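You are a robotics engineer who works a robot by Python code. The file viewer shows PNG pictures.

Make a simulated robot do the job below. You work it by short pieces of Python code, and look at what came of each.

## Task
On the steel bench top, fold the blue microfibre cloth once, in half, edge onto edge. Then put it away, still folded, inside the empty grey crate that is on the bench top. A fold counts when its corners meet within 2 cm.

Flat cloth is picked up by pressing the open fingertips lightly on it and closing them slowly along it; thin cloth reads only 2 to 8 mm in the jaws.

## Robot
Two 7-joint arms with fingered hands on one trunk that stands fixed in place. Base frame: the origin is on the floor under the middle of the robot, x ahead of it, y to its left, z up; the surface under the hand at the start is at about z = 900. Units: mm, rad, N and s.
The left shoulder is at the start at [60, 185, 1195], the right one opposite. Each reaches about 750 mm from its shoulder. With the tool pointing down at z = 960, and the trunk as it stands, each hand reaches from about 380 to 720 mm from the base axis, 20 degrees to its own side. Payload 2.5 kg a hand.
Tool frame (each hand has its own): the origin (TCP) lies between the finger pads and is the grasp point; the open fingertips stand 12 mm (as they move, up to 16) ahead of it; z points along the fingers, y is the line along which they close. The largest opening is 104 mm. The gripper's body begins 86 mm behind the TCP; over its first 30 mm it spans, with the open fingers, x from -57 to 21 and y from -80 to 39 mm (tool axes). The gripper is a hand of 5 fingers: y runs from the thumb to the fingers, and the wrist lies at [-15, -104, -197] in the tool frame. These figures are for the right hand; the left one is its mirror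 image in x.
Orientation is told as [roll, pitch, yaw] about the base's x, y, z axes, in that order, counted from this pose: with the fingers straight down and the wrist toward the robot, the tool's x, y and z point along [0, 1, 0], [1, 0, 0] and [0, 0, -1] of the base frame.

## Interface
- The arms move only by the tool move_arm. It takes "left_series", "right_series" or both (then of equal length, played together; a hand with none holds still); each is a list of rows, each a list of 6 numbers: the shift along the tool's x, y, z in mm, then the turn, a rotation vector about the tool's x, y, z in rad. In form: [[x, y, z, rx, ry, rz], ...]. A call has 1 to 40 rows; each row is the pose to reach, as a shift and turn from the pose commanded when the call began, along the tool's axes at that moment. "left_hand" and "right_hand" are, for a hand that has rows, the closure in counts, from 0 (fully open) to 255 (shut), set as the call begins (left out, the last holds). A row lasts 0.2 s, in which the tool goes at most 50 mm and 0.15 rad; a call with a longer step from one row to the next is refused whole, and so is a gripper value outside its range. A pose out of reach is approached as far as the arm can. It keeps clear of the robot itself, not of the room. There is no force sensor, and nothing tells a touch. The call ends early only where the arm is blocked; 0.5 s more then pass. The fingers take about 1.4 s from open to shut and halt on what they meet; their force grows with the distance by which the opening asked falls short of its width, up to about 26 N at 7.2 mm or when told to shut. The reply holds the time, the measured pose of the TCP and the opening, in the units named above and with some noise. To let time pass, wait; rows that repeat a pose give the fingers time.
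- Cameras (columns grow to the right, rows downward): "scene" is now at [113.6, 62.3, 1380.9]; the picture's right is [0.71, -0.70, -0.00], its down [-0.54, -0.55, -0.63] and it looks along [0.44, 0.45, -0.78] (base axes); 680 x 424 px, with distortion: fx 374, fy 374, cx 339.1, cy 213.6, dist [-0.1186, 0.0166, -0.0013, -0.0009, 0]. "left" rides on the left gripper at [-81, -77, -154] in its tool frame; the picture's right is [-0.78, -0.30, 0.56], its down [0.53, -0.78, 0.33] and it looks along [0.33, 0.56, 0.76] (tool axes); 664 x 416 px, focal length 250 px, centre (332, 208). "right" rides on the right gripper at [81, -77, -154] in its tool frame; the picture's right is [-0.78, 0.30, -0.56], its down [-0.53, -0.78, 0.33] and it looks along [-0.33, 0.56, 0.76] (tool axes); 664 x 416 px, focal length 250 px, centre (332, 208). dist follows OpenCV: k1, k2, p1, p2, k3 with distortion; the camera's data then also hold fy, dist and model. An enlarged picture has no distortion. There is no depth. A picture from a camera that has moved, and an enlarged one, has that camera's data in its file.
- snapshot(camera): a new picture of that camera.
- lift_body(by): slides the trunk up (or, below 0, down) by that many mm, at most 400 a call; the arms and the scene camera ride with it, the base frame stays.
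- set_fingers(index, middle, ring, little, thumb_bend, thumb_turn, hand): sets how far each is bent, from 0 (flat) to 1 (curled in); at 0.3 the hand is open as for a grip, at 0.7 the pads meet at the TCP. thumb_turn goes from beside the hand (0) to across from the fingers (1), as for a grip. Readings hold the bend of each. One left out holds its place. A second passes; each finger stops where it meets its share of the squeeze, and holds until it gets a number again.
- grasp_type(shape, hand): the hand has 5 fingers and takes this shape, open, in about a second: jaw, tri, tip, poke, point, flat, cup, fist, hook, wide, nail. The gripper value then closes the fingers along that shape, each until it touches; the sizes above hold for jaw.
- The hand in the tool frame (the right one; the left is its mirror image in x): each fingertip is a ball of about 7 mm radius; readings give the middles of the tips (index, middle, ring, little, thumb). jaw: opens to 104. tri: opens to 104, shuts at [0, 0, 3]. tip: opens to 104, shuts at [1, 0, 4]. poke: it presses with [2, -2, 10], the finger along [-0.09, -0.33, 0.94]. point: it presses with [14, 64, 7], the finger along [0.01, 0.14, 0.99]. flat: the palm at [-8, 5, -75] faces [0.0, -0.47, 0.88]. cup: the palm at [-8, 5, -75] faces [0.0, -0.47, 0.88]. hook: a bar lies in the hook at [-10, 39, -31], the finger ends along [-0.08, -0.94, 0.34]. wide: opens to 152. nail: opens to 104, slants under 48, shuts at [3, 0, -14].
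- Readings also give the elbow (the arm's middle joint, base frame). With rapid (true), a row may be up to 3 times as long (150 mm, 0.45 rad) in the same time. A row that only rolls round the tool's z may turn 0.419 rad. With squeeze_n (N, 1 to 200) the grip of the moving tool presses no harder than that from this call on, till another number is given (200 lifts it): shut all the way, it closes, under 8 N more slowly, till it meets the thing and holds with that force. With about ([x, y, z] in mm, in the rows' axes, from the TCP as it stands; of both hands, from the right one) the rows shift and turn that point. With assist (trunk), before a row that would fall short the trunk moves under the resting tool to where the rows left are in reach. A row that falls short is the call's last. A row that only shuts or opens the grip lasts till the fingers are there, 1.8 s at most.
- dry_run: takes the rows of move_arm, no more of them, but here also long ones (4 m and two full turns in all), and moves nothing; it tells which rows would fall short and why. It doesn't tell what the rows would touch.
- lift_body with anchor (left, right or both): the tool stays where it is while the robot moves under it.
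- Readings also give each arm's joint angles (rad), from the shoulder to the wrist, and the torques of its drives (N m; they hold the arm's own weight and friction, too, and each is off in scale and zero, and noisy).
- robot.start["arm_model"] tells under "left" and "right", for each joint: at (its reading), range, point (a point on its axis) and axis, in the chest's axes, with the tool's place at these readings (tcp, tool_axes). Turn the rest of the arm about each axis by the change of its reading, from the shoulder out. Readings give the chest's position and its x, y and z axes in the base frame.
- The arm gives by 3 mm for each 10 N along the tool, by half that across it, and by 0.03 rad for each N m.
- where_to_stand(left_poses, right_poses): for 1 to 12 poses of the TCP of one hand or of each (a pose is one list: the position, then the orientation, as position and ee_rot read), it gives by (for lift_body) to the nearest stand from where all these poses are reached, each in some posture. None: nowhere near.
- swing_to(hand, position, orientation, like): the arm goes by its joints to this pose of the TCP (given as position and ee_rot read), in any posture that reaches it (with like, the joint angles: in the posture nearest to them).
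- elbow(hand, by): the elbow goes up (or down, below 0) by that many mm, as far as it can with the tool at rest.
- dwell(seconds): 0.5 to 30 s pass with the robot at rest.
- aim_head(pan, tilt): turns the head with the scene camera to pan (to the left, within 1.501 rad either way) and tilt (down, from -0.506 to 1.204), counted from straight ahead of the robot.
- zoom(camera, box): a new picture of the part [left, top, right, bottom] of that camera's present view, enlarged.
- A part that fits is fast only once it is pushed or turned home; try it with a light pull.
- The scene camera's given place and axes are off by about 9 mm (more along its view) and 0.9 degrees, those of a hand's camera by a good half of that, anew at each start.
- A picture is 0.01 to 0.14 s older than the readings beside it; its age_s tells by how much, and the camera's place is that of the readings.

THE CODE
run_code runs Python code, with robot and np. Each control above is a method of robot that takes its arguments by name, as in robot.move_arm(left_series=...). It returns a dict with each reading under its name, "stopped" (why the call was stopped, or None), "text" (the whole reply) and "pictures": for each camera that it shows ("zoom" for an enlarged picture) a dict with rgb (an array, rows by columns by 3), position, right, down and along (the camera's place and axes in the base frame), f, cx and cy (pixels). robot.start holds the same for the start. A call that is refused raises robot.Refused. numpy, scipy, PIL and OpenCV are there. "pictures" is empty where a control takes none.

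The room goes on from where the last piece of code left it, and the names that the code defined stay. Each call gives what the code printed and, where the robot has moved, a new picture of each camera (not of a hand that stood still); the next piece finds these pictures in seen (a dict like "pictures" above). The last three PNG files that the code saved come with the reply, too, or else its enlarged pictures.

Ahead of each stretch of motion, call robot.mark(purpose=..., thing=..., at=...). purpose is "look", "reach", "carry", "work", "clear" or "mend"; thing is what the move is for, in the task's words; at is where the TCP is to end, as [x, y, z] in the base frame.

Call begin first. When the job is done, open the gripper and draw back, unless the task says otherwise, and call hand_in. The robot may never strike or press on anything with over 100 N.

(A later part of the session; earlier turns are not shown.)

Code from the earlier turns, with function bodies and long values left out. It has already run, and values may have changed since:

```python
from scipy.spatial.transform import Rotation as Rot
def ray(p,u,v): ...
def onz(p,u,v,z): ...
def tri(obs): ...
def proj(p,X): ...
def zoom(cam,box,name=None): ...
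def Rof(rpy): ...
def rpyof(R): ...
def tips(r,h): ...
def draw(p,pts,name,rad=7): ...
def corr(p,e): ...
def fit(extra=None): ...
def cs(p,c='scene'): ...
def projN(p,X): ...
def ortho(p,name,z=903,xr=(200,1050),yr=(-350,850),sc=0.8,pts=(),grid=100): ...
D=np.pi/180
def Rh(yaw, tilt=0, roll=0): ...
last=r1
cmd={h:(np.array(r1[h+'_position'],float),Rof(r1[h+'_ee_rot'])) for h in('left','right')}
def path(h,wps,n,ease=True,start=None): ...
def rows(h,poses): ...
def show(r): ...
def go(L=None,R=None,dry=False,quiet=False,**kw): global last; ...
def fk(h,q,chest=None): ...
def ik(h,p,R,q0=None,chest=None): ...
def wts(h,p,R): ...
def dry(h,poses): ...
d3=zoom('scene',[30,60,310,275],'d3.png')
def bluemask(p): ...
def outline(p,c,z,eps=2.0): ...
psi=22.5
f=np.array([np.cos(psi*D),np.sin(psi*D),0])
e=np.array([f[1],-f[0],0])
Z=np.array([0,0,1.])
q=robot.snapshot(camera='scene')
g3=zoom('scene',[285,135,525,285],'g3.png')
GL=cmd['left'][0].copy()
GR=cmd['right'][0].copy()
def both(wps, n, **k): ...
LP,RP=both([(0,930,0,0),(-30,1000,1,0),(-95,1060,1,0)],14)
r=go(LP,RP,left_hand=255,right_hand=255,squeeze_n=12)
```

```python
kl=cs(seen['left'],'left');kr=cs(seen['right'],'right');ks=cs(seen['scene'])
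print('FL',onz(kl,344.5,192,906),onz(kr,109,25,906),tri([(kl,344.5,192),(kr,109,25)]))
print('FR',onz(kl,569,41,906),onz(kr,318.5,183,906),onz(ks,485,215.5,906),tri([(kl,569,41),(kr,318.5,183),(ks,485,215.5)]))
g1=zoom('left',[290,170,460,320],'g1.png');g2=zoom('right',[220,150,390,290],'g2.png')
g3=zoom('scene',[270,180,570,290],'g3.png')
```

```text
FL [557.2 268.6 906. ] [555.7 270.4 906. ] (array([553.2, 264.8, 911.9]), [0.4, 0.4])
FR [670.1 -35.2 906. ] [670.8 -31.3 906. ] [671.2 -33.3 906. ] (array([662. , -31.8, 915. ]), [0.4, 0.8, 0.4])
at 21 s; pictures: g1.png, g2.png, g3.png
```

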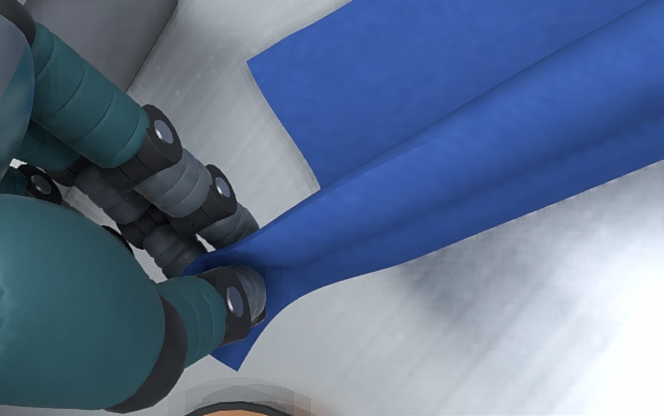

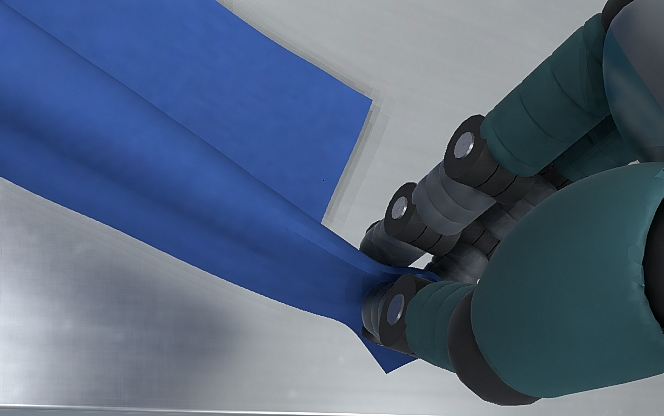

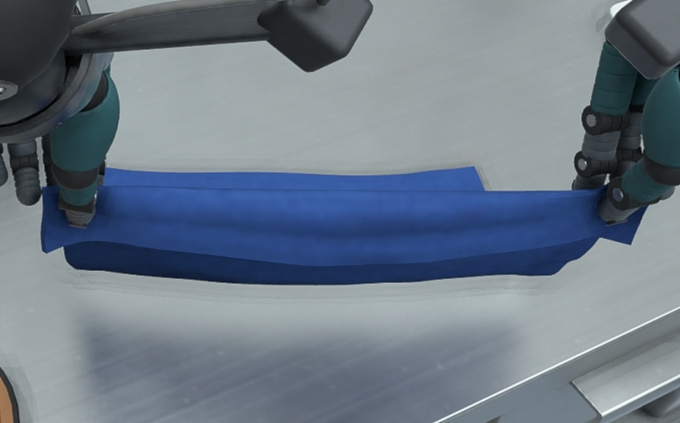

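```python
FL=np.array([556,269,0.]);FR=np.array([670,-33,0.])
psi2=20.7;f2=np.array([np.cos(psi2*D),np.sin(psi2*D),0]);e2=np.array([f2[1],-f2[0],0])
bias=np.array([2,0.5,0])
def both2(wps,n,**k):
    L=path('left',[(FL-dl*f2+24*e2+z*Z+bias,Rh(psi2,t)) for dl,dr,z,t in wps],n,**k)
    R=path('right',[(FR-dr*f2-24*e2+z*Z+bias,Rh(psi2,t)) for dl,dr,z,t in wps],n,**k)
    return L,R
print((FL-cmd['left'][0])@f2,(FR-cmd['right'][0])@f2,(cmd['left'][0]-FL)@e2,(cmd['right'][0]-FR)@e2)
LP,RP=both2([(148,146,1015,-3),(108,108,980,-7),(70,70,938,-12)],14)
go(LP,RP,dry=True)
for d_ in (55,40):
    dry('right',RP+[(FR-d_*f2-24*e2+930*Z+bias,Rh(psi2,-12))])
```

```text
164.7850996665768 163.195499416312 30.18745764857452 -16.083973280338263
every row is in reach
left fingertips at the last pose, as now bent (base frame): [[505.0, 219.0, 933.0], [499.0, 235.0, 934.0], [490.0, 248.0, 938.0], [487.0, 264.0, 950.0], [488.0, 218.0, 937.0]]
right fingertips at the last pose, as now bent (base frame): [[598.0, -28.0, 933.0], [604.0, -45.0, 934.0], [607.0, -60.0, 937.0], [617.0, -74.0, 950.0], [587.0, -39.0, 936.0]]
every row is in reach
right hand would fall short: row 15 (row 15: joint 7 at its end (1 is at the shoulder); short by 7.0 mm and 0.0 rad; the last pose is in reach with the trunk moved by -50.0 mm; with assist the robot looks for a place from which the rows are in reach)
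at 21 s; pictures: scene
```

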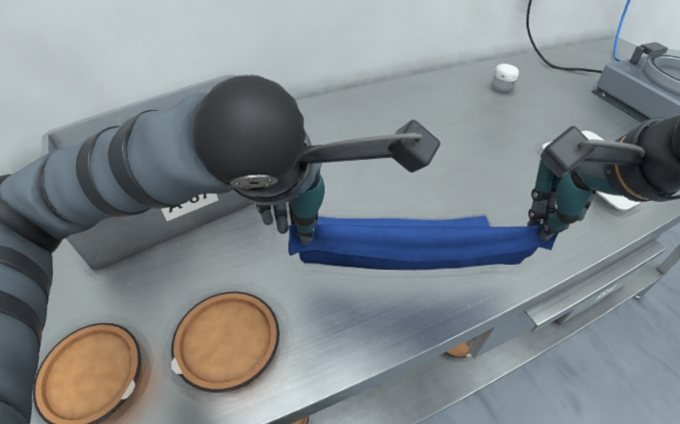

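```python
LP,RP=both2([(148,146,1015,-2),(108,108,980,-6),(68,68,938,-10)],14)
robot.mark(purpose='work',thing='blue microfibre cloth',at=[float(x) for x in LP[-1][0]])
r=go(LP,RP)
g1=zoom('left',[260,150,500,380],'g1.png');g2=zoom('right',[164,150,404,380],'g2.png')
g3=zoom('scene',[275,180,535,330],'g3.png')
```

```text
t 25.2 stopped None chest [6.0, 1.8, 1194.4]
left [501.8, 222.6, 937.9] err [-1.1 -0.4 -0.1] roterr(mrad) [-1.5 -4.3 -3.8] w 0.0 elbow [236.3, 381.4, 1126.1]
   tipz [931.8 933.5 936.4 949.1 936.4] bend [0.69, 0.71, 0.72, 0.72, 0.7, 1.0] q [1.164, 0.874, -1.169, 1.74, 0.894, -1.492, 1.15] tau [10.11, 1.4, 5.51, 0.3, -0.79, 0.17, 0.16]
right [599.8, -34.5, 938.7] err [-0.1 -0.4  0.7] roterr(mrad) [ 3.6 -6.7  6.5] w 0.1 elbow [327.0, -220.9, 1156.0]
   tipz [932.6 934.2 937.9 950.4 937.2] bend [0.68, 0.71, 0.72, 0.72, 0.7, 1.0] q [1.422, 0.215, -1.433, 0.916, -1.915, 1.112, -2.777] tau [12.32, -0.01, 3.34, 0.81, -0.38, -0.34, -0.11]
at 25 s; pictures: scene, right, left, g1.png, g2.png, g3.png
```

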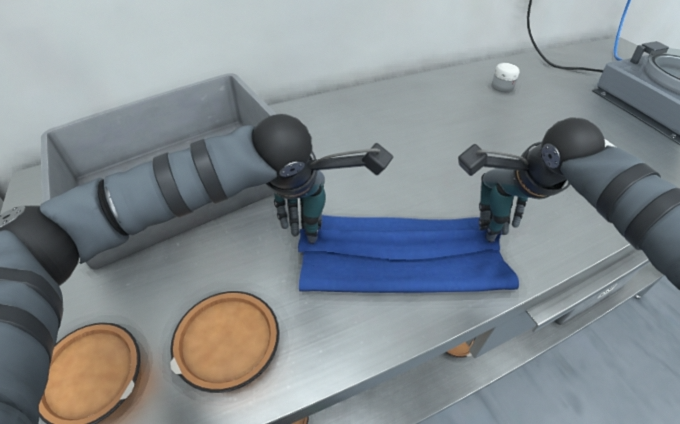

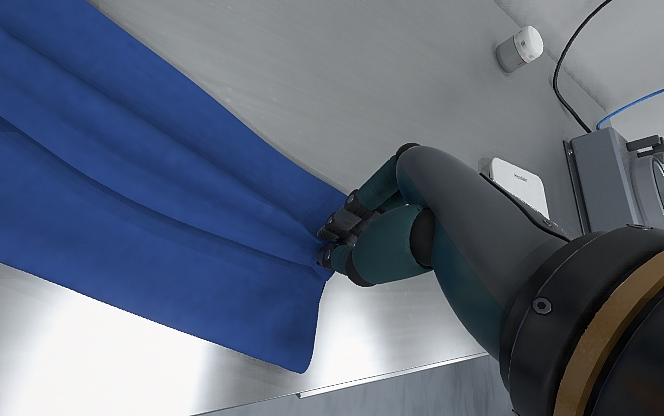

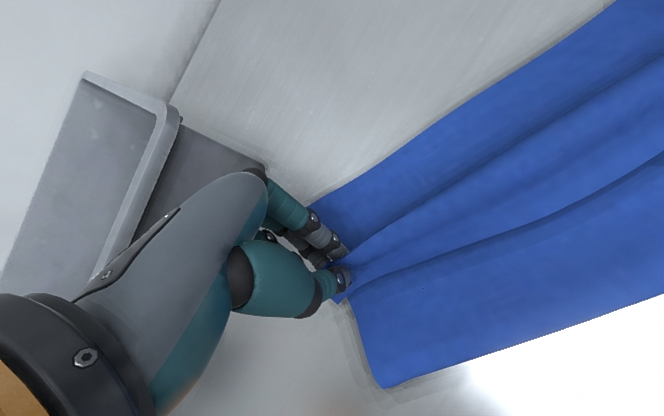

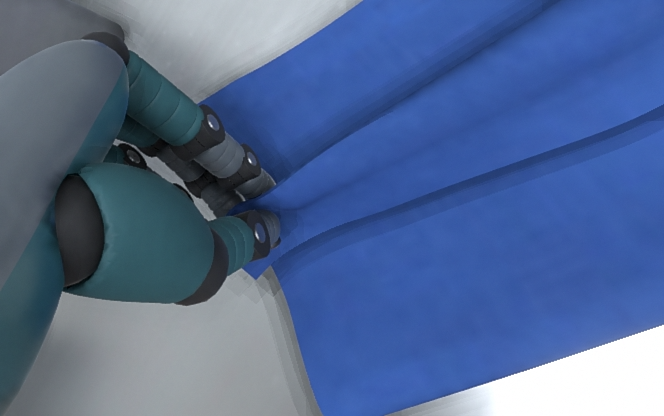

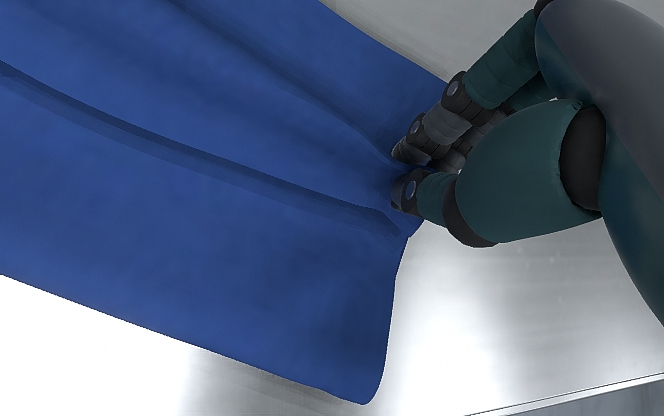

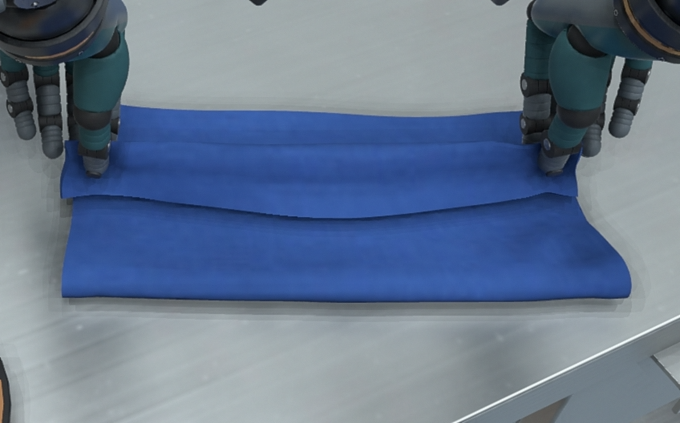

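```python
k=cs(g3);kl=cs(seen['left'],'left');kr=cs(seen['right'],'right')
def fe(X): return np.array([X@f2,X@e2,X[2]])
print('far L,R (before)',fe(FL),fe(FR))
for zz in (906,909,912):
    print(zz,'fold scene',[fe(onz(k,u,v,zz))[:2] for u,v in [(63,297),(200,300),(350,302),(500,299),(625,298)]])
    print('   fold L cam',[fe(onz(kl,u,v,zz))[:2] for u,v in [(386,389),(520,340),(660,295)]],'R cam',[fe(onz(kr,u,v,zz))[:2] for u,v in [(300,373),(150,320),(2,263)]])
print('far edge',[fe(onz(k,u,v,906))[:2] for u,v in [(124,105),(300,112),(420,117),(518,111)]],[fe(onz(kl,u,v,906))[:2] for u,v in [(312,203),(400,148)]],fe(onz(kr,347,194,906)))
print('tcp',fe(np.array(last['left_position'])),fe(np.array(last['right_position'])))
print('flap corners',[fe(t[0]) for t in [tri([(k,62,198),(cs(g1,'left'),257,280)]),tri([(k,577,196),(cs(g2,'right'),409,237)])]])
print('loop top ends',[fe(onz(k,u,v,915)) for u,v in [(62,288),(632,283)]])
```

```text
far L,R (before) [615.2 -55.1   0. ] [615.1 267.7   0. ]
906 fold scene [array([461.7, -47.3]), array([459.9,  32.1]), array([458.8, 118.4]), array([461. , 204.9]), array([461.9, 276.7])]
   fold L cam [array([457.5, -51.7]), array([457.5,  43.3]), array([455.2, 110.9])] R cam [array([458.9, 277.2]), array([456.2, 166.7]), array([456.3,  92.4])]
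909 fold scene [array([459.8, -46.9]), array([458.,  32.]), array([456.9, 117.8]), array([459.1, 203.7]), array([460., 275.])]
   fold L cam [array([458.2, -50.2]), array([458.3,  43.4]), array([455.9, 110. ])] R cam [array([459.4, 275.5]), array([456.7, 166.7]), array([456.9,  93.5])]
912 fold scene [array([457.9, -46.5]), array([456.1,  31.9]), array([455. , 117.1]), array([457.3, 202.5]), array([458.1, 273.4])]
   fold L cam [array([458.9, -48.7]), array([459. ,  43.5]), array([456.7, 109. ])] R cam [array([459.9, 273.8]), array([457.3, 166.6]), array([457.4,  94.6])]
far edge [array([616.2, -17.8]), array([609.4, 103.5]), array([604.7, 184.8]), array([610.3, 252.8])] [array([618.8, -44.4]), array([610.8,  51.4])] [611.6 250.8 906. ]
tcp [548.1 -30.9 937.9] [548.9 244.3 938.7]
flap corners [array([521.9, -51.8, 922.1]), array([526.5, 263.1, 917.9])]
loop top ends [array([462. , -47.1, 915. ]), array([466.2, 279. , 915. ])]
at 25 s; pictures: none, as the robot has not moved
```

```python
robot.mark(purpose='work',thing='blue microfibre cloth',at=[float(x) for x in cmd['left'][0]])
r=go([cmd['left']]*3,[cmd['right']]*3,left_hand=165,right_hand=165,squeeze_n=12)
print(r['left_fingertips'],r['right_fingertips'])
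g1=zoom('left',[260,150,500,380],'g1.png');g2=zoom('right',[164,150,404,380],'g2.png')
g3=zoom('scene',[275,180,535,330],'g3.png')
```

```text
t 26.8 stopped None chest [6.1, 1.9, 1194.4]
left [501.8, 222.7, 938.0] err [-1.1 -0.3  0. ] roterr(mrad) [-1.5 -4.3 -3.8] w 37.3 elbow [236.3, 381.4, 1126.1]
   tipz [929.7 929.9 933.4 944.7 939.6] bend [0.56, 0.56, 0.56, 0.56, 0.56, 1.0] q [1.164, 0.874, -1.169, 1.74, 0.894, -1.492, 1.15] tau [10.02, 1.02, 5.55, 0.28, -0.77, 0.3, 0.15]
right [599.8, -34.3, 938.8] err [-0.1 -0.2  0.8] roterr(mrad) [ 2.9 -4.8  6.5] w 37.2 elbow [327.0, -220.9, 1156.0]
   tipz [930.5 931.9 934.6 945.4 940.6] bend [0.56, 0.56, 0.56, 0.56, 0.56, 1.0] q [1.422, 0.213, -1.433, 0.916, -1.915, 1.112, -2.777] tau [12.07, -0.52, 3.28, 0.63, -0.27, -0.44, -0.13]
[[-5.8, 25.1, 4.1], [11.5, 26.2, 3.7], [26.7, 25.5, 0.2], [41.9, 27.9, -11.7], [0.3, -25.9, 2.8]] [[6.2, 24.4, 4.3], [-10.8, 25.5, 2.6], [-26.7, 26.2, -0.2], [-42.0, 27.7, -11.5], [-0.8, -27.7, 2.9]]
at 27 s; pictures: scene, right, left, g1.png, g2.png, g3.png
```

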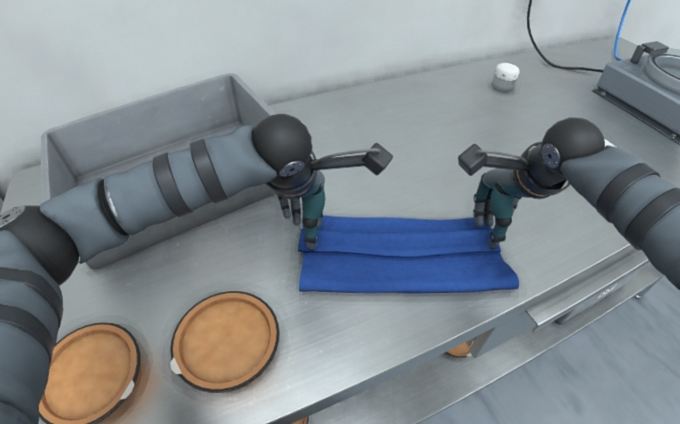

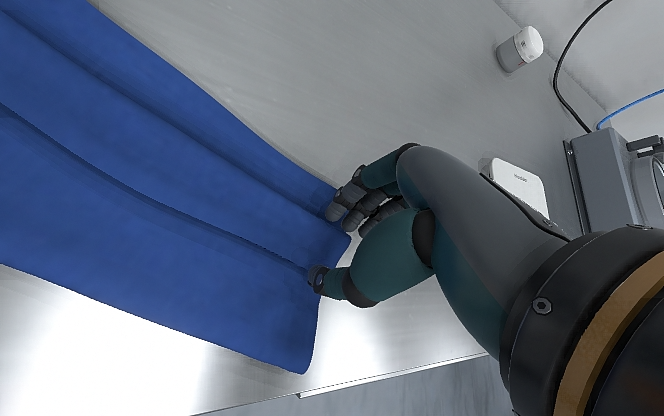

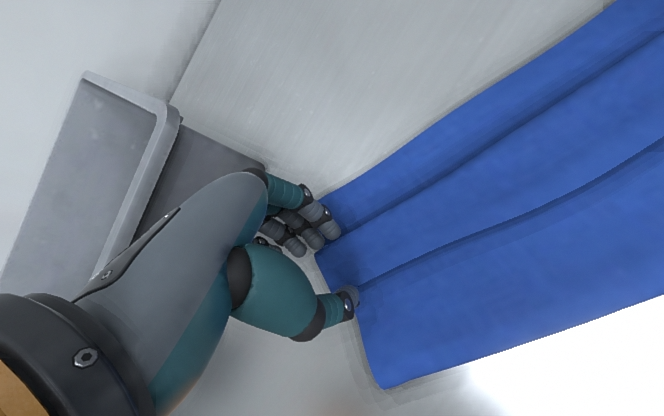

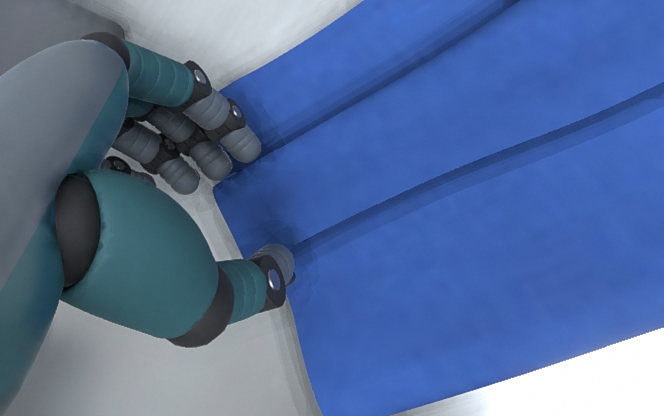

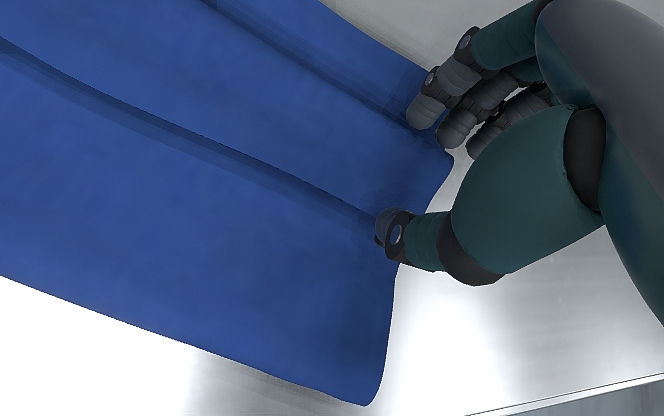

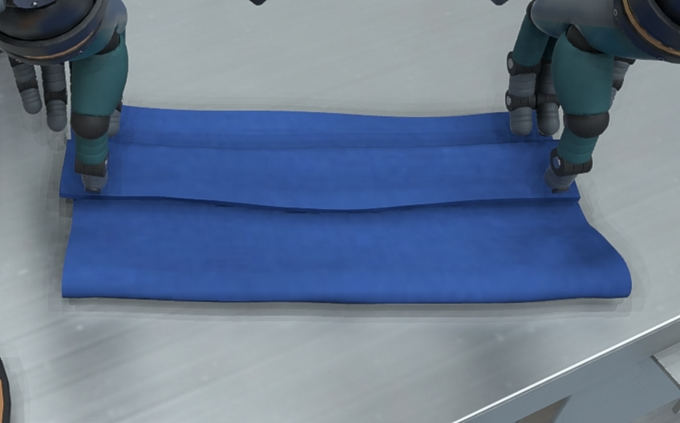

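```python
h1=zoom('scene',[290,210,370,270],'h1.png');h2=zoom('scene',[450,205,530,270],'h2.png')
h3=zoom('left',[300,215,420,330],'h3.png')
k=cs(g3);kl=cs(g1,'left');kr=cs(g2,'right')
def curve_tri(p,uv,q,poly):
    # height at which the ray of p meets the sheet of rays of q through poly
    best=[]
    for zz in np.arange(900,945,0.5):
        X=onz(p,uv[0],uv[1],zz);w=proj(q,X);poly=np.array(poly,float)
        yy=np.interp(w[0],poly[:,0],poly[:,1]);best.append((abs(yy-w[1]),zz,X))
    b=min(best,key=lambda t:t[0]);return fe(b[2])
edgeS=[(60,196),(110,198),(200,201),(260,206),(330,209),(400,206),(470,201),(530,198),(578,197)]
loopS=[(66,140),(150,143),(250,146),(330,148),(420,146),(500,142),(555,138)]
for uv in [(300,243),(400,194),(500,153),(600,114)]: print('edge L',curve_tri(kl,uv,k,edgeS))
for uv in [(370,211),(300,180),(200,135),(100,92)]: print('edge R',curve_tri(kr,uv,k,edgeS))
for uv in [(270,153),(350,106),(450,46)]: print('loop L',curve_tri(kl,uv,k,loopS))
for uv in [(400,122),(320,77),(240,27)]: print('loop R',curve_tri(kr,uv,k,loopS))
print([fe(t) for t in tips(last,'left')]);print([fe(t) for t in tips(last,'right')])
```

```text
edge L [527.9 -30.  914.5]
edge L [525.9  17.8 914.5]
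edge L [521.7  56.5 916. ]
edge L [517.5  88.2 918.5]
edge R [528.8 240.4 913.5]
edge R [525.2 205.7 915.5]
edge R [521.6 163.8 915.5]
edge R [517.6 129.3 918. ]
loop L [566.6 -20.6 923.5]
loop L [564.8  20.4 923.5]
loop L [563.7  64.5 922.5]
loop R [569.8 232.3 920. ]
loop R [566.1 190.1 921. ]
loop R [565.4 152.8 920. ]
[array([572.1, -25. , 929.7]), array([573.4, -42.3, 929.9]), array([573.3, -57.5, 933.4]), array([577.8, -72.8, 944.7]), array([522.1, -31.4, 939.6])]
[array([572.2, 237.7, 930.5]), array([573.7, 254.7, 931.9]), array([575. , 270.6, 934.6]), array([578.5, 285.9, 945.4]), array([521.2, 245.1, 940.6])]
at 27 s; pictures: h1.png, h2.png, h3.png
```

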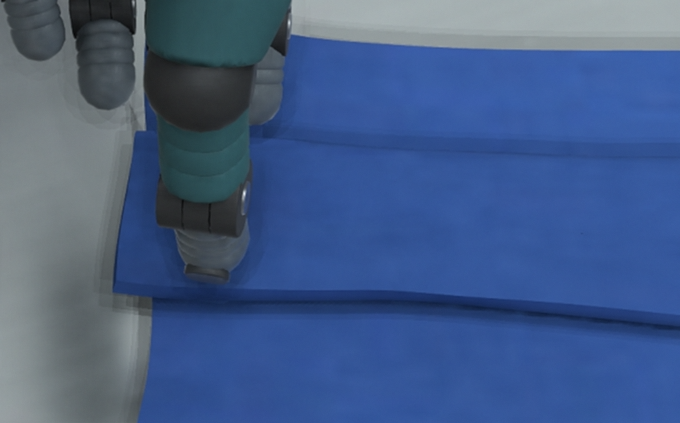

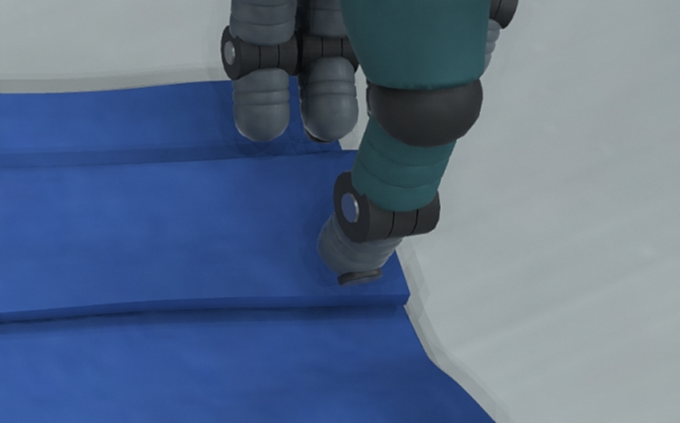

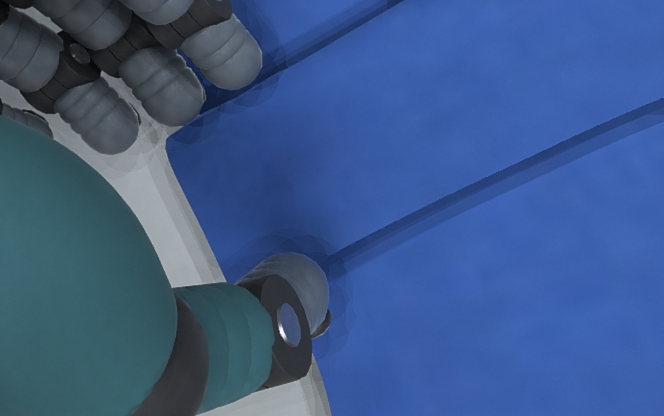

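```python
def FE(F,e_,z): return F*f2+e_*e2+z*Z
th=np.array([0,-32,3.3])
def thumb(F,e_,z,t,yaw=psi2):
    R=Rh(yaw,t);return (FE(F,e_,z)-R@th+np.array([1.2,0.3,0]),R)
LP=path('left',[thumb(514,-24,930,2),thumb(515,-20,917.5,10)],5)
RP=path('right',[thumb(514,238,930,2),thumb(515,234,917.2,10)],5)
LP+=path('left',[thumb(558,-20,917.5,10)],6,start=LP[-1])
RP+=path('right',[thumb(558,234,917.2,10)],6,start=RP[-1])
go(LP+[thumb(600,-20,917.5,12)],RP+[thumb(600,234,917.2,14)],dry=True)
```

```text
every row is in reach
left fingertips at the last pose, as now bent (base frame): [[608.0, 245.0, 929.0], [603.0, 261.0, 930.0], [597.0, 276.0, 934.0], [591.0, 290.0, 946.0], [559.0, 233.0, 920.0]]
right fingertips at the last pose, as now bent (base frame): [[694.0, 18.0, 931.0], [700.0, 3.0, 932.0], [706.0, -12.0, 935.0], [710.0, -27.0, 947.0], [649.0, -5.0, 919.0]]
at 27 s; pictures: scene
```

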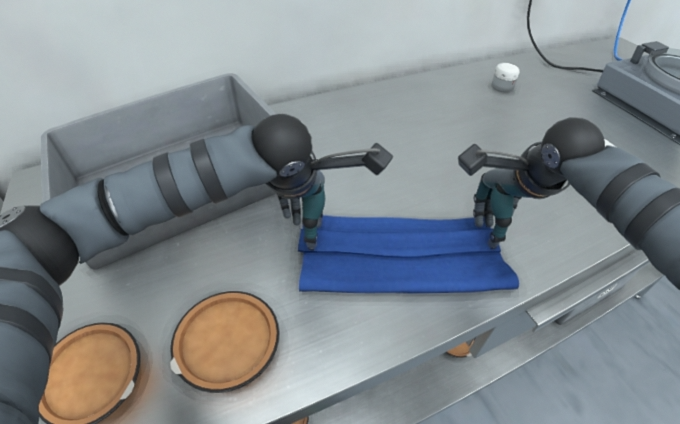

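```python
robot.mark(purpose='work',thing='blue microfibre cloth',at=[float(x) for x in LP[-1][0]])
r=go(LP,RP,left_hand=135,right_hand=135)
print([fe(t) for t in tips(last,'left')]);print([fe(t) for t in tips(last,'right')])
g1=zoom('left',[260,170,500,400],'g1.png');g2=zoom('right',[164,170,404,400],'g2.png')
g3=zoom('scene',[275,180,535,330],'g3.png')
```

```text
t 29.3 stopped None chest [6.1, 1.9, 1194.4]
left [543.3, 226.6, 926.9] err [-1.8 -0.6  0.6] roterr(mrad) [-1.7 -1.1 -4.6] w 49.0 elbow [229.0, 380.3, 1107.4]
   tipz [929.1 928.3 933.2 944.8 918.1] bend [0.52, 0.51, 0.51, 0.51, 0.51, 1.0] q [1.065, 0.862, -1.236, 1.808, 0.449, -1.344, 1.335] tau [10.01, 1.23, 5.66, 0.9, -1.24, 0.27, 0.16]
right [635.4, -12.2, 926.3] err [ 0.6 -1.8  0.3] roterr(mrad) [-3.9 -0.9 -3. ] w 47.5 elbow [319.2, -243.5, 1131.3]
   tipz [927.1 928.1 932.4 944.2 918.2] bend [0.51, 0.51, 0.51, 0.51, 0.51, 1.0] q [1.328, 0.295, -1.487, 1.107, -2.271, 0.766, -2.463] tau [11.48, -0.06, 3.93, 1.27, -0.59, -0.67, -0.08]
[array([620.2, -13.9, 929.1]), array([621.5, -30.8, 928.3]), array([619.5, -47.1, 933.2]), array([620.5, -62. , 944.8]), array([556.8, -20.1, 918.1])]
[array([621.8, 230.7, 927.1]), array([621.7, 247.3, 928.1]), array([621.8, 262.8, 932.4]), array([621. , 277.7, 944.2]), array([557.4, 235.9, 918.2])]
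at 29 s; pictures: scene, right, left, g1.png, g2.png, g3.png
```

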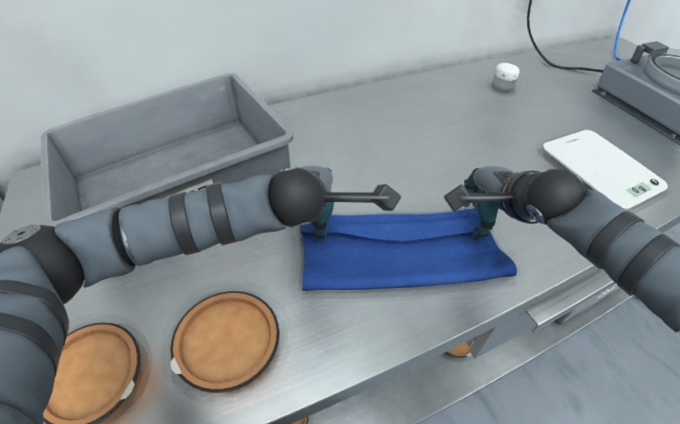

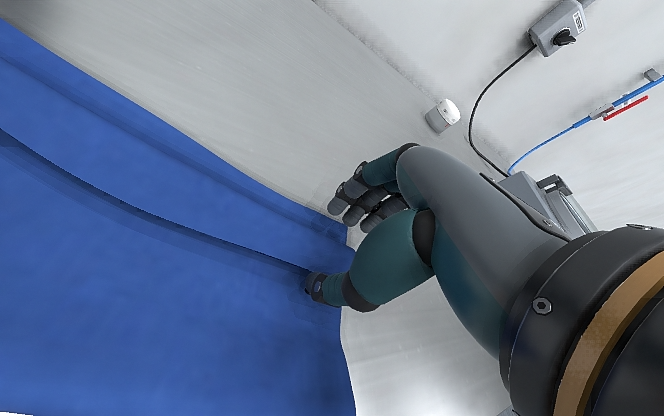

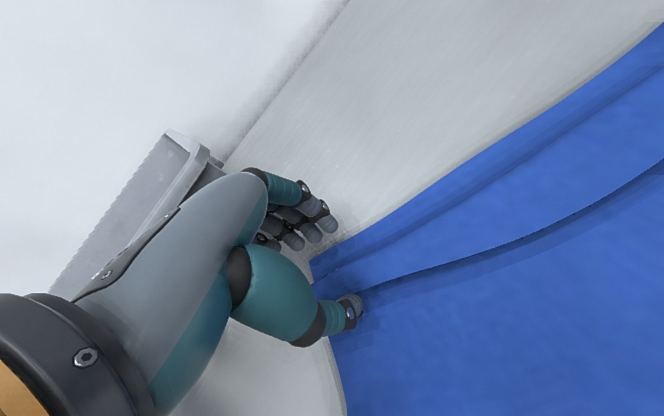

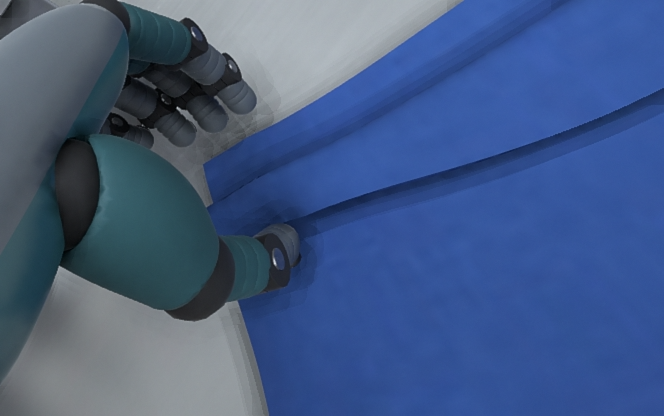

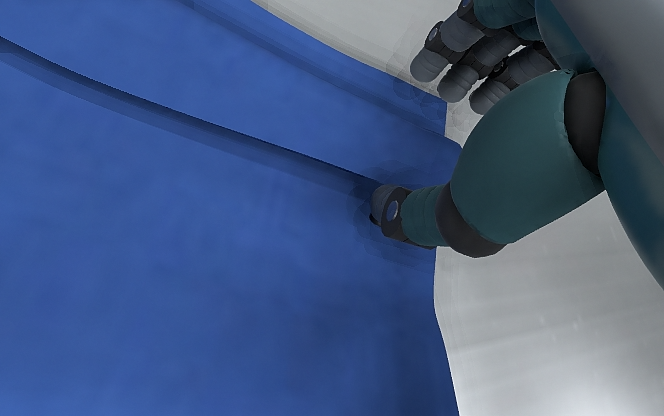

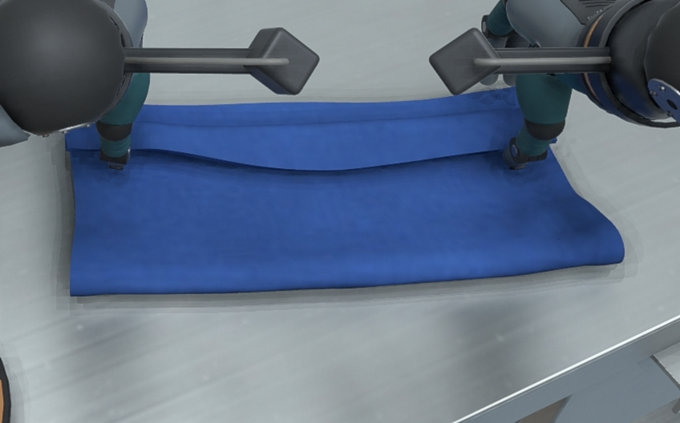

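```python
k=cs(g3);kl=cs(g1,'left');kr=cs(g2,'right')
print('fold',[fe(onz(k,u,v,910))[:2] for u,v in [(71,295),(200,292),(350,285),(500,274),(620,262)]])
print('far',[fe(onz(k,u,v,906))[:2] for u,v in [(150,105),(300,102),(400,101),(510,87)]],fe(onz(kl,203,165,906)),fe(onz(kr,445,103,906)))
print('loop',[fe(onz(k,u,v,922))[:2] for u,v in [(150,122),(300,125),(400,119),(500,110)]],fe(onz(kl,215,203,921)),fe(onz(kr,440,133,921)))
print('edge',[fe(onz(k,u,v,915))[:2] for u,v in [(67,148),(150,149),(300,169),(400,163),(500,150),(556,140)]])
h1=zoom('scene',[290,195,370,255],'h1.png');h2=zoom('scene',[440,190,520,255],'h2.png')
h3=zoom('right',[270,215,380,320],'h3.png')
```

```text
fold [array([460.5, -42.2]), array([462.7,  32.1]), array([467.6, 119. ]), array([475.4, 207.3]), array([483.9, 279.7])]
far [array([616.1,   0.2]), array([619. , 104.4]), array([619.9, 173.8]), array([633.5, 253.1])] [618.5 -57.9 906. ] [635.6 258.3 906. ]
loop [array([585.2,   1.2]), array([582.5,  99.5]), array([587.9, 165.7]), array([596. , 233.2])] [585.7 -43.8 921. ] [603.2 248.9 921. ]
edge [array([568.6, -52.9]), array([567.7,   1.3]), array([550.9,  97.3]), array([555.9, 161.6]), array([566.9, 228. ]), array([575.6, 266.5])]
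at 29 s; pictures: h1.png, h2.png, h3.png
```

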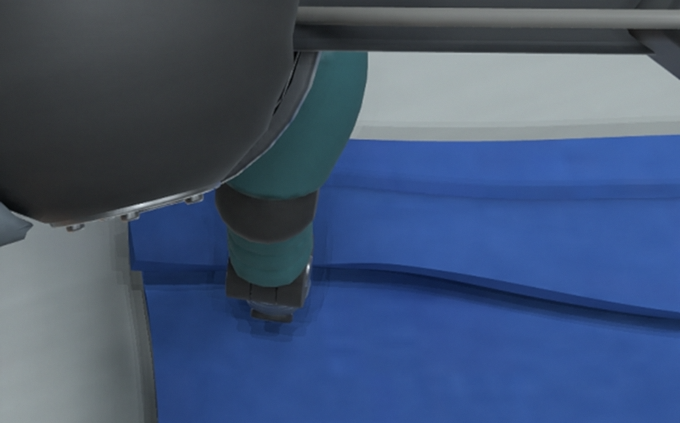

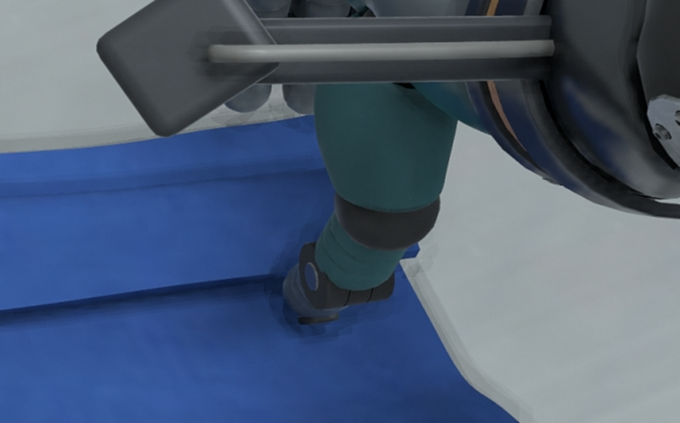

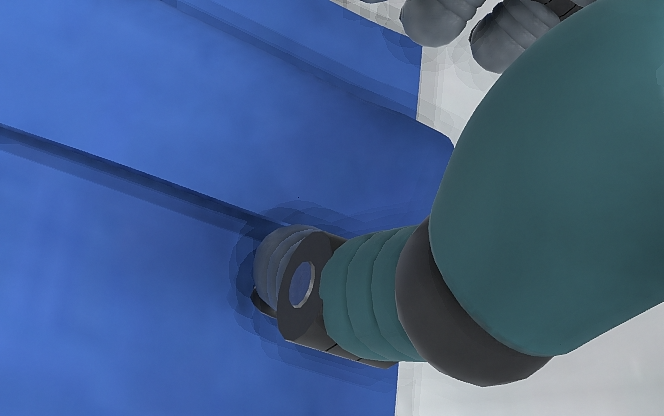

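```python
LP=path('left',[thumb(563,-20,919,10),thumb(606,-19,920,13)],8)
RP=path('right',[thumb(561,234,920,10.5),thumb(620,232,921,17)],8)
go(LP,RP,dry=True)
print([ (t@np.array([0.605,0.796,0])) for t in [LP[-1][0]+LP[-1][1]@np.array(x) for x in ([57,45,-20],[57,50,-60],[57,39,-100])]])
```

```text
every row is in reach
left fingertips at the last pose, as now bent (base frame): [[619.0, 248.0, 934.0], [614.0, 265.0, 934.0], [608.0, 279.0, 938.0], [602.0, 293.0, 951.0], [560.0, 232.0, 921.0]]
right fingertips at the last pose, as now bent (base frame): [[717.0, 29.0, 940.0], [723.0, 13.0, 940.0], [728.0, -2.0, 944.0], [732.0, -16.0, 956.0], [661.0, 2.0, 922.0]]
[np.float64(613.9018912166565), np.float64(610.4057291918491), np.float64(593.7000771865778)]
at 29 s; pictures: scene
```

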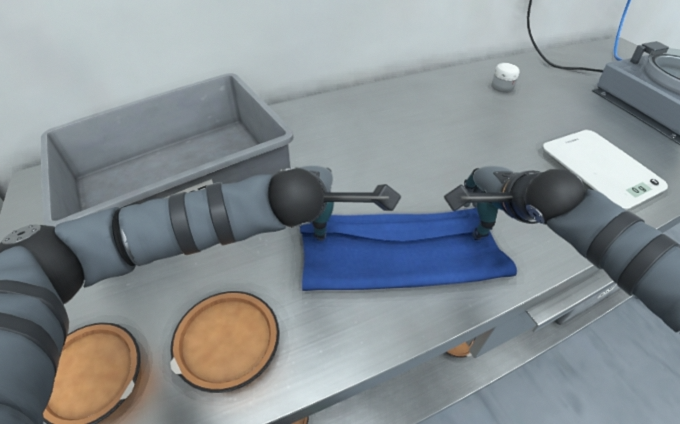

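```python
LP=path('left',[thumb(563,-20,919,10,yaw=19),thumb(606,-18,920,13,yaw=7)],8)
print([ (t@np.array([0.605,0.796,0])) for t in [LP[-1][0]+LP[-1][1]@np.array(x) for x in ([57,45,-20],[57,50,-60],[57,39,-100])]])
robot.mark(purpose='work',thing='blue microfibre cloth',at=[float(x) for x in LP[-1][0]])
r=go(LP,RP)
print([fe(t) for t in tips(last,'left')]);print([fe(t) for t in tips(last,'right')])
g3=zoom('scene',[275,170,535,320],'g3.png')
```

```text
[np.float64(613.4942886091808), np.float64(610.616276317049), np.float64(596.8643187481216)]
t 32.1 stopped None chest [6.2, 2.1, 1194.4]
left [590.1, 233.1, 931.2] err [-1.8 -2.   0.8] roterr(mrad) [ 3.  -0.7  2.5] w 49.0 elbow [231.9, 381.1, 1114.8]
   tipz [935.1 934.4 939.2 950.9 920.7] bend [0.52, 0.51, 0.51, 0.51, 0.51, 1.0] q [1.091, 0.869, -1.229, 1.616, 0.532, -1.005, 1.051] tau [11.01, 1.37, 5.93, 0.43, -0.83, 0.63, 0.1]
right [690.2, 12.8, 934.1] err [-0.7 -0.1  0.6] roterr(mrad) [ 0.3 -3.4  6.4] w 47.5 elbow [324.0, -189.1, 1128.2]
   tipz [938.9 939.8 944.1 955.7 922. ] bend [0.51, 0.51, 0.51, 0.51, 0.51, 1.0] q [1.332, 0.077, -1.466, 0.677, -2.173, 0.534, -2.669] tau [12.12, -0.76, 2.95, 0.64, -0.21, -0.78, -0.16]
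[array([663.9,   3.7, 935.1]), array([669.1, -12.4, 934.4]), array([670.6, -28.8, 939.2]), array([674.4, -43.2, 950.9]), array([604.2, -16.8, 920.7])]
[array([681.5, 226.4, 938.9]), array([681.5, 243. , 939.8]), array([681.2, 258.5, 944.1]), array([679.1, 273.5, 955.7]), array([618.7, 232.2, 922. ])]
at 32 s; pictures: scene, right, left, g3.png
```

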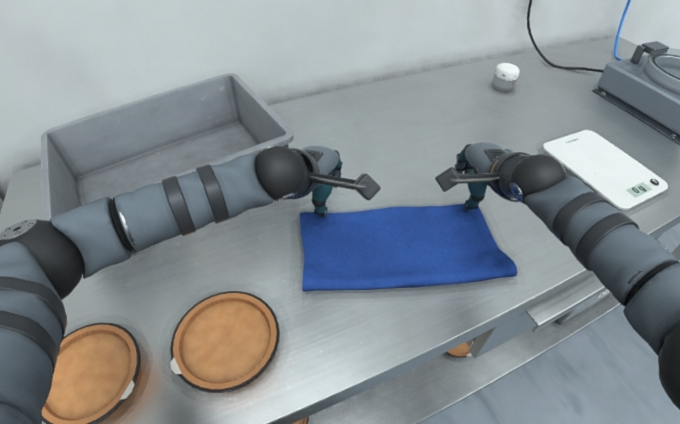

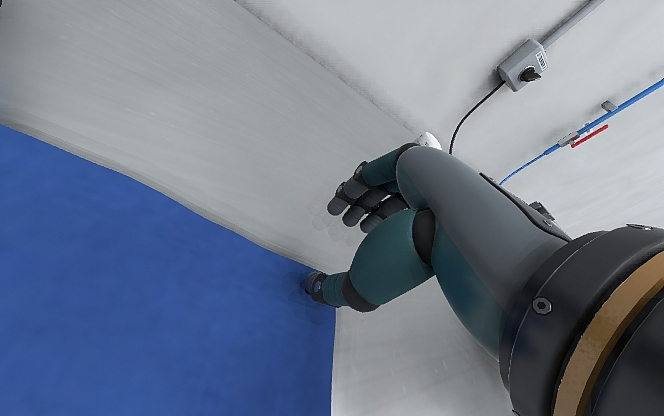

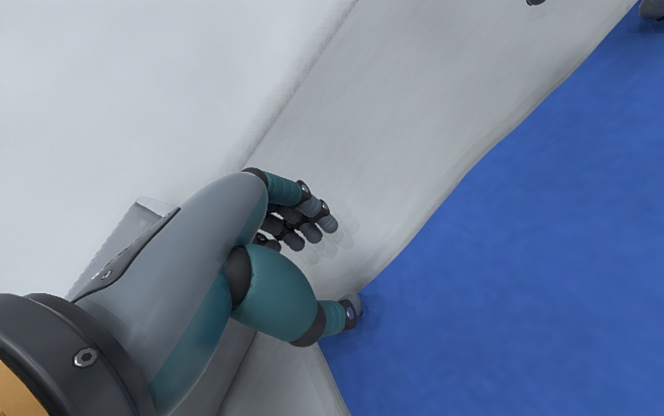

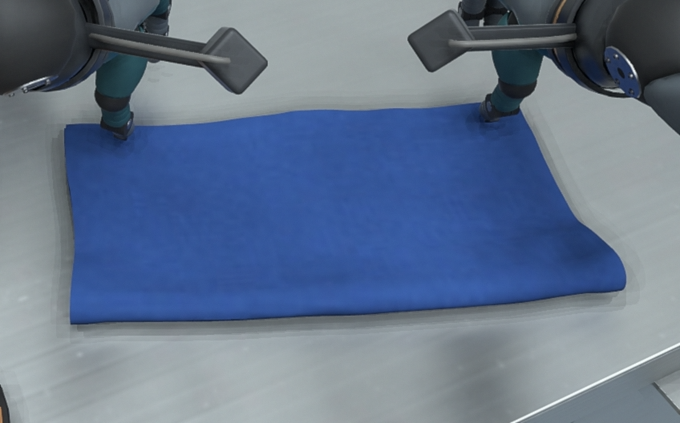

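```python
h1=zoom('scene',[280,195,350,245],'h1.png');h2=zoom('scene',[445,185,515,240],'h2.png')
k=cs(g3)
for n_,uv,zz in [('top FL',(65,125),910),('top FR',(521,109),910),('fold L',(70,323),910),('fold R',(626,286),910),('mid far',(310,110),910),('left mid',(75,230),910),('right mid',(572,212),910)]:
    X=onz(k,*uv,zz);print(n_,X,fe(X))
print('crate rim NR', onz(cs(zoom('scene',[200,60,310,170],'h3.png')),0,0,1020))
```

```text
top FL [557.8 273.4 910. ] [618.4 -58.6 910. ]
top FR [684.5 -18.4 910. ] [633.8 259.2 910. ]
fold L [415.  202.4 910. ] [459.7 -42.7 910. ]
fold R [554.6 -93.1 910. ] [485.9 283.1 910. ]
mid far [631.7 119.  910. ] [633. 112. 910.]
left mid [477.1 228.2 910. ] [527.  -44.8 910. ]
right mid [601.4 -59.  910. ] [541.7 267.8 910. ]
crate rim NR [ 805.9  733.1 1020. ]
at 32 s; pictures: h1.png, h2.png, h3.png
```

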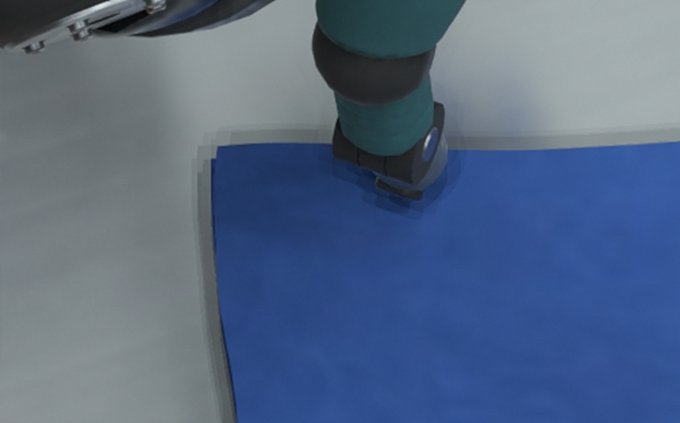

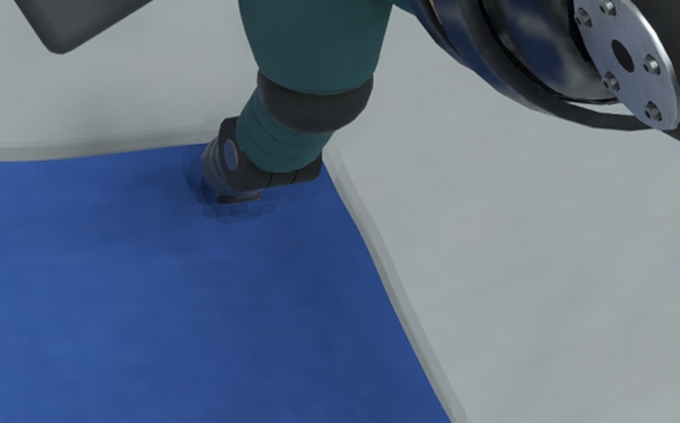

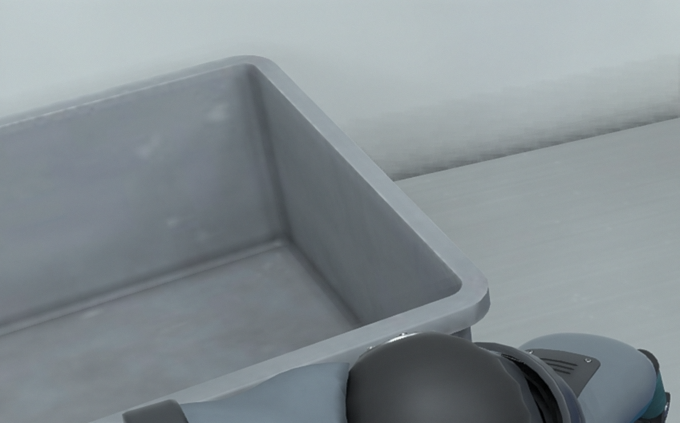

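```python
cc=np.array([552,539,0.]);ya=-37.2
av=np.array([np.cos(ya*D),np.sin(ya*D),0]);bv=np.array([-av[1],av[0],0])
def AB(a,b,z): return cc+a*av+b*bv+z*Z
def ab(X): X=np.array(X);return np.array([(X-cc)@av,(X-cc)@bv,X[2]])
k=cs(d3)
print('rim inner',[ab(onz(k,u,v,1020)) for u,v in [(120,316),(575,160),(473,52),(108,152)]])
print('rim outer',[ab(onz(k,u,v,1020)) for u,v in [(104,331),(590,163),(480,46),(93,150)]])
print('floor',[ab(onz(k,u,v,904)) for u,v in [(176,237),(491,137)]], 'base',ab(onz(k,207,407,902)),ab([622,323,902]))
def lean(yaw,la,lb=0):
    # hand at this yaw, wrist leaning toward +a by la and toward -b by lb (degrees)
    return Rot.from_rotvec(bv*la*D).as_matrix()@Rot.from_rotvec(av*lb*D).as_matrix()@Rh(yaw)
for dz in (0,50,100):
    ch=np.array(last['chest position'])+[0,0,dz];q=None
    print('trunk',dz)
    for n_,p,R in [('pick',FE(545,0,918),Rh(-46)),('up',FE(545,30,1150),Rh(-55,0,15)),('top',[520,280,1330],Rh(-45,0,30)),('over',AB(80,-40,1330),Rh(-35,0,40)),
        ('touch',AB(160,-30,1205),Rh(-32,5,40)),('l1',AB(90,-28,1130),Rh(-30,0,30)),('l2',AB(0,-25,1040),Rh(-24,0,15)),('end',AB(-115,-20,922),lean(-14,15))]:
        q,er,pts=ik('left',np.array(p,float),R,q,ch)
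        print('  ',n_,round(er,1),np.round(q,2).tolist(),'elbow',pts[3],'wrist',pts[5])
```

```text
rim inner [array([-185.7, -131.9, 1020. ]), array([ 189.4, -129.7, 1020. ]), array([ 185.9,  140.8, 1020. ]), array([-189.8,  129.3, 1020. ])]
rim outer [array([-196., -143., 1020.]), array([ 199.1, -141.8, 1020. ]), array([ 198.6,  151.5, 1020. ]), array([-202.3,  141.5, 1020. ])]
floor [array([-186.6,  138.4,  904. ]), array([184. , 143.2, 904. ])] base [-182.1 -132.3  902. ] [ 186.4 -129.7  902. ]
trunk 0
   pick 0.0 [0.99, 0.91, -1.02, 1.54, 1.43, -1.02, -0.33] elbow [ 217.6  388.7 1105.7] wrist [ 448.1  278.2 1115.3]
   up 0.0 [1.55, 0.78, -0.96, 1.57, 1.46, -1.48, -0.29] elbow [ 266.3  363.3 1201.4] wrist [ 430.5  229.1 1344.5]
   top 0.0 [2.04, 0.72, -0.98, 1.14, 1.32, -1.74, -0.57] elbow [ 248.6  350.9 1300.1] wrist [ 385.6  293.3 1508.4]
   over 7.7 [2.2, 0.53, -1.16, 0.15, 1.2, -1.33, -1.27] elbow [ 253.2  306.1 1343.8] wrist [ 433.4  420.  1485.1]
   touch 0.0 [1.78, 0.72, -1.16, 0.7, 1.19, -1.06, -0.84] elbow [ 271.3  349.4 1246.7] wrist [ 500.1  383.1 1356.1]
   l1 0.0 [1.65, 0.91, -1.14, 0.83, 1.32, -1.16, -0.84] elbow [ 240.4  388.1 1217. ] wrist [ 473.5  440.3 1308.4]
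   l2 0.0 [1.44, 1.1, -1.07, 0.77, 1.57, -1.17, -0.92] elbow [ 201.1  417.7 1185.7] wrist [ 426.6  528.2 1234.5]
   end 5.6 [1.35, 0.96, -1.13, 0.15, 1.62, -1.21, -1.17] elbow [ 230.7  395.5 1165.9] wrist [ 389.8  594.  1139.1]
trunk 50
   pick 0.0 [0.91, 0.88, -1.05, 1.47, 1.41, -0.91, -0.4] elbow [ 215.2  381.7 1137.6] wrist [ 448.1  278.2 1115.3]
   up 0.0 [1.42, 0.83, -0.98, 1.66, 1.4, -1.38, -0.28] elbow [ 255.9  373.8 1226.1] wrist [ 430.5  229.1 1344.5]
   top 0.0 [1.87, 0.84, -0.94, 1.38, 1.33, -1.68, -0.48] elbow [ 243.3  375.  1312.1] wrist [ 385.6  293.3 1508.4]
   over 0.0 [1.97, 0.77, -1.04, 0.65, 1.15, -1.37, -1.06] elbow [ 248.3  360.7 1333.6] wrist [ 439.9  424.2 1490.8]
   touch 0.0 [1.6, 0.79, -1.05, 0.87, 1.1, -1.01, -0.76] elbow [ 263.9  365.5 1259.4] wrist [ 500.1  383.1 1356.1]
   l1 0.0 [1.46, 0.95, -1.02, 0.92, 1.26, -1.08, -0.81] elbow [ 232.4  395.9 1235.3] wrist [ 473.5  440.3 1308.4]
   l2 0.0 [1.23, 1.09, -0.93, 0.79, 1.55, -1.08, -0.95] elbow [ 197.4  417.4 1209.4] wrist [ 426.6  528.2 1234.5]
   end 11.8 [1.2, 0.93, -0.99, 0.15, 1.61, -1.11, -1.2] elbow [ 228.4  392.4 1190.8] wrist [ 385.3  588.  1140.2]
trunk 100
   pick 0.0 [0.82, 0.81, -1.05, 1.35, 1.4, -0.81, -0.5] elbow [ 214.5  369.2 1166.3] wrist [ 448.1  278.2 1115.3]
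   up 0.0 [1.28, 0.86, -0.98, 1.71, 1.33, -1.28, -0.29] elbow [ 246.   379.4 1250.6] wrist [ 430.5  229.1 1344.5]
   top 0.0 [1.69, 0.93, -0.89, 1.55, 1.31, -1.6, -0.42] elbow [ 233.7  392.3 1327.9] wrist [ 385.6  293.3 1508.4]
   over 0.0 [1.76, 0.9, -0.96, 0.92, 1.15, -1.32, -0.95] elbow [ 236.9  387.4 1339.5] wrist [ 439.9  424.2 1490.8]
   touch 0.0 [1.44, 0.83, -0.98, 0.96, 1.05, -0.94, -0.71] elbow [ 256.3  373.6 1279. ] wrist [ 500.1  383.1 1356.1]
   l1 0.0 [1.29, 0.97, -0.95, 0.96, 1.24, -0.98, -0.8] elbow [ 226.   398.3 1259.5] wrist [ 473.5  440.3 1308.4]
   l2 0.0 [1.07, 1.05, -0.82, 0.74, 1.54, -1.0, -1.01] elbow [ 198.9  411.7 1235.6] wrist [ 426.6  528.2 1234.5]
   end 21.8 [1.05, 0.9, -0.87, 0.15, 1.61, -1.0, -1.24] elbow [ 224.8  387.5 1216.5] wrist [ 378.3  578.5 1143. ]
at 32 s; pictures: none, as the robot has not moved
```

```python
yp=-40.5;RP_=Rh(yp)
pk=FE(546,3,0)+[1.5,0,0]
pl=cmd['left'][0];pr=cmd['right'][0]
LP=path('left',[(pl+[-6,-3,18],Rh(5,11)),([548,208,958],Rh(-18,5)),(pk+936*Z,RP_)],12)
RP=path('right',[(pr+[-10,-6,28],Rh(20,15)),([610,-80,1020],Rh(16,8)),([510,-180,1060],Rh(10,0))],12)
go(LP,RP,dry=True)
robot.mark(purpose='reach',thing='folded blue microfibre cloth',at=[float(x) for x in LP[-1][0]])
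r=go(LP,RP,left_hand=110,right_hand=0)
print([fe(t) for t in tips(last,'left')])
g3=zoom('scene',[275,170,535,320],'g3.png');g1=zoom('left',[260,120,560,416],'g1.png')
```

```text
every row is in reach
left fingertips at the last pose, as now bent (base frame): [[531.0, 166.0, 932.0], [543.0, 178.0, 932.0], [553.0, 190.0, 937.0], [565.0, 200.0, 949.0], [487.0, 211.0, 933.0]]
right fingertips at the last pose, as now bent (base frame): [[539.0, -169.0, 1056.0], [542.0, -186.0, 1056.0], [545.0, -202.0, 1060.0], [550.0, -216.0, 1072.0], [477.0, -186.0, 1057.0]]
t 35.5 stopped None chest [5.2, -0.2, 1194.6]
left [511.4, 189.6, 936.5] err [-1.9 -0.6  0.5] roterr(mrad) [-0.2  2.8 -1.1] w 58.0 elbow [219.2, 396.1, 1137.0]
   tipz [932.5 932.3 936.1 948.5 933.7] bend [0.48, 0.47, 0.48, 0.47, 0.48, 1.0] q [1.197, 0.979, -1.262, 1.618, 1.44, -0.93, -0.126] tau [9.65, 1.47, 6.32, -0.01, 0.24, 0.91, 0.11]
right [508.1, -181.2, 1060.4] err [-1.9 -1.2  0.4] roterr(mrad) [ 2.  -5.7  2.5] w 96.0 elbow [230.8, -394.6, 1203.8]
   tipz [1058.  1057.  1058.8 1079.  1058.9] bend [0.31, 0.3, 0.3, 0.31, 0.34, 0.97] q [1.609, 0.962, -1.377, 1.838, -1.915, 1.279, -2.416] tau [8.44, -0.78, 4.56, -0.45, -0.64, -0.49, -0.13]
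[array([557.6,  38.2, 932.5]), array([572.5,  30.3, 932.3]), array([587.2,  22.3, 936.1]), array([602. ,  17.8, 948.5]), array([527.8, -29.5, 933.7])]
at 37 s; pictures: scene, right, left, g3.png, g1.png
```

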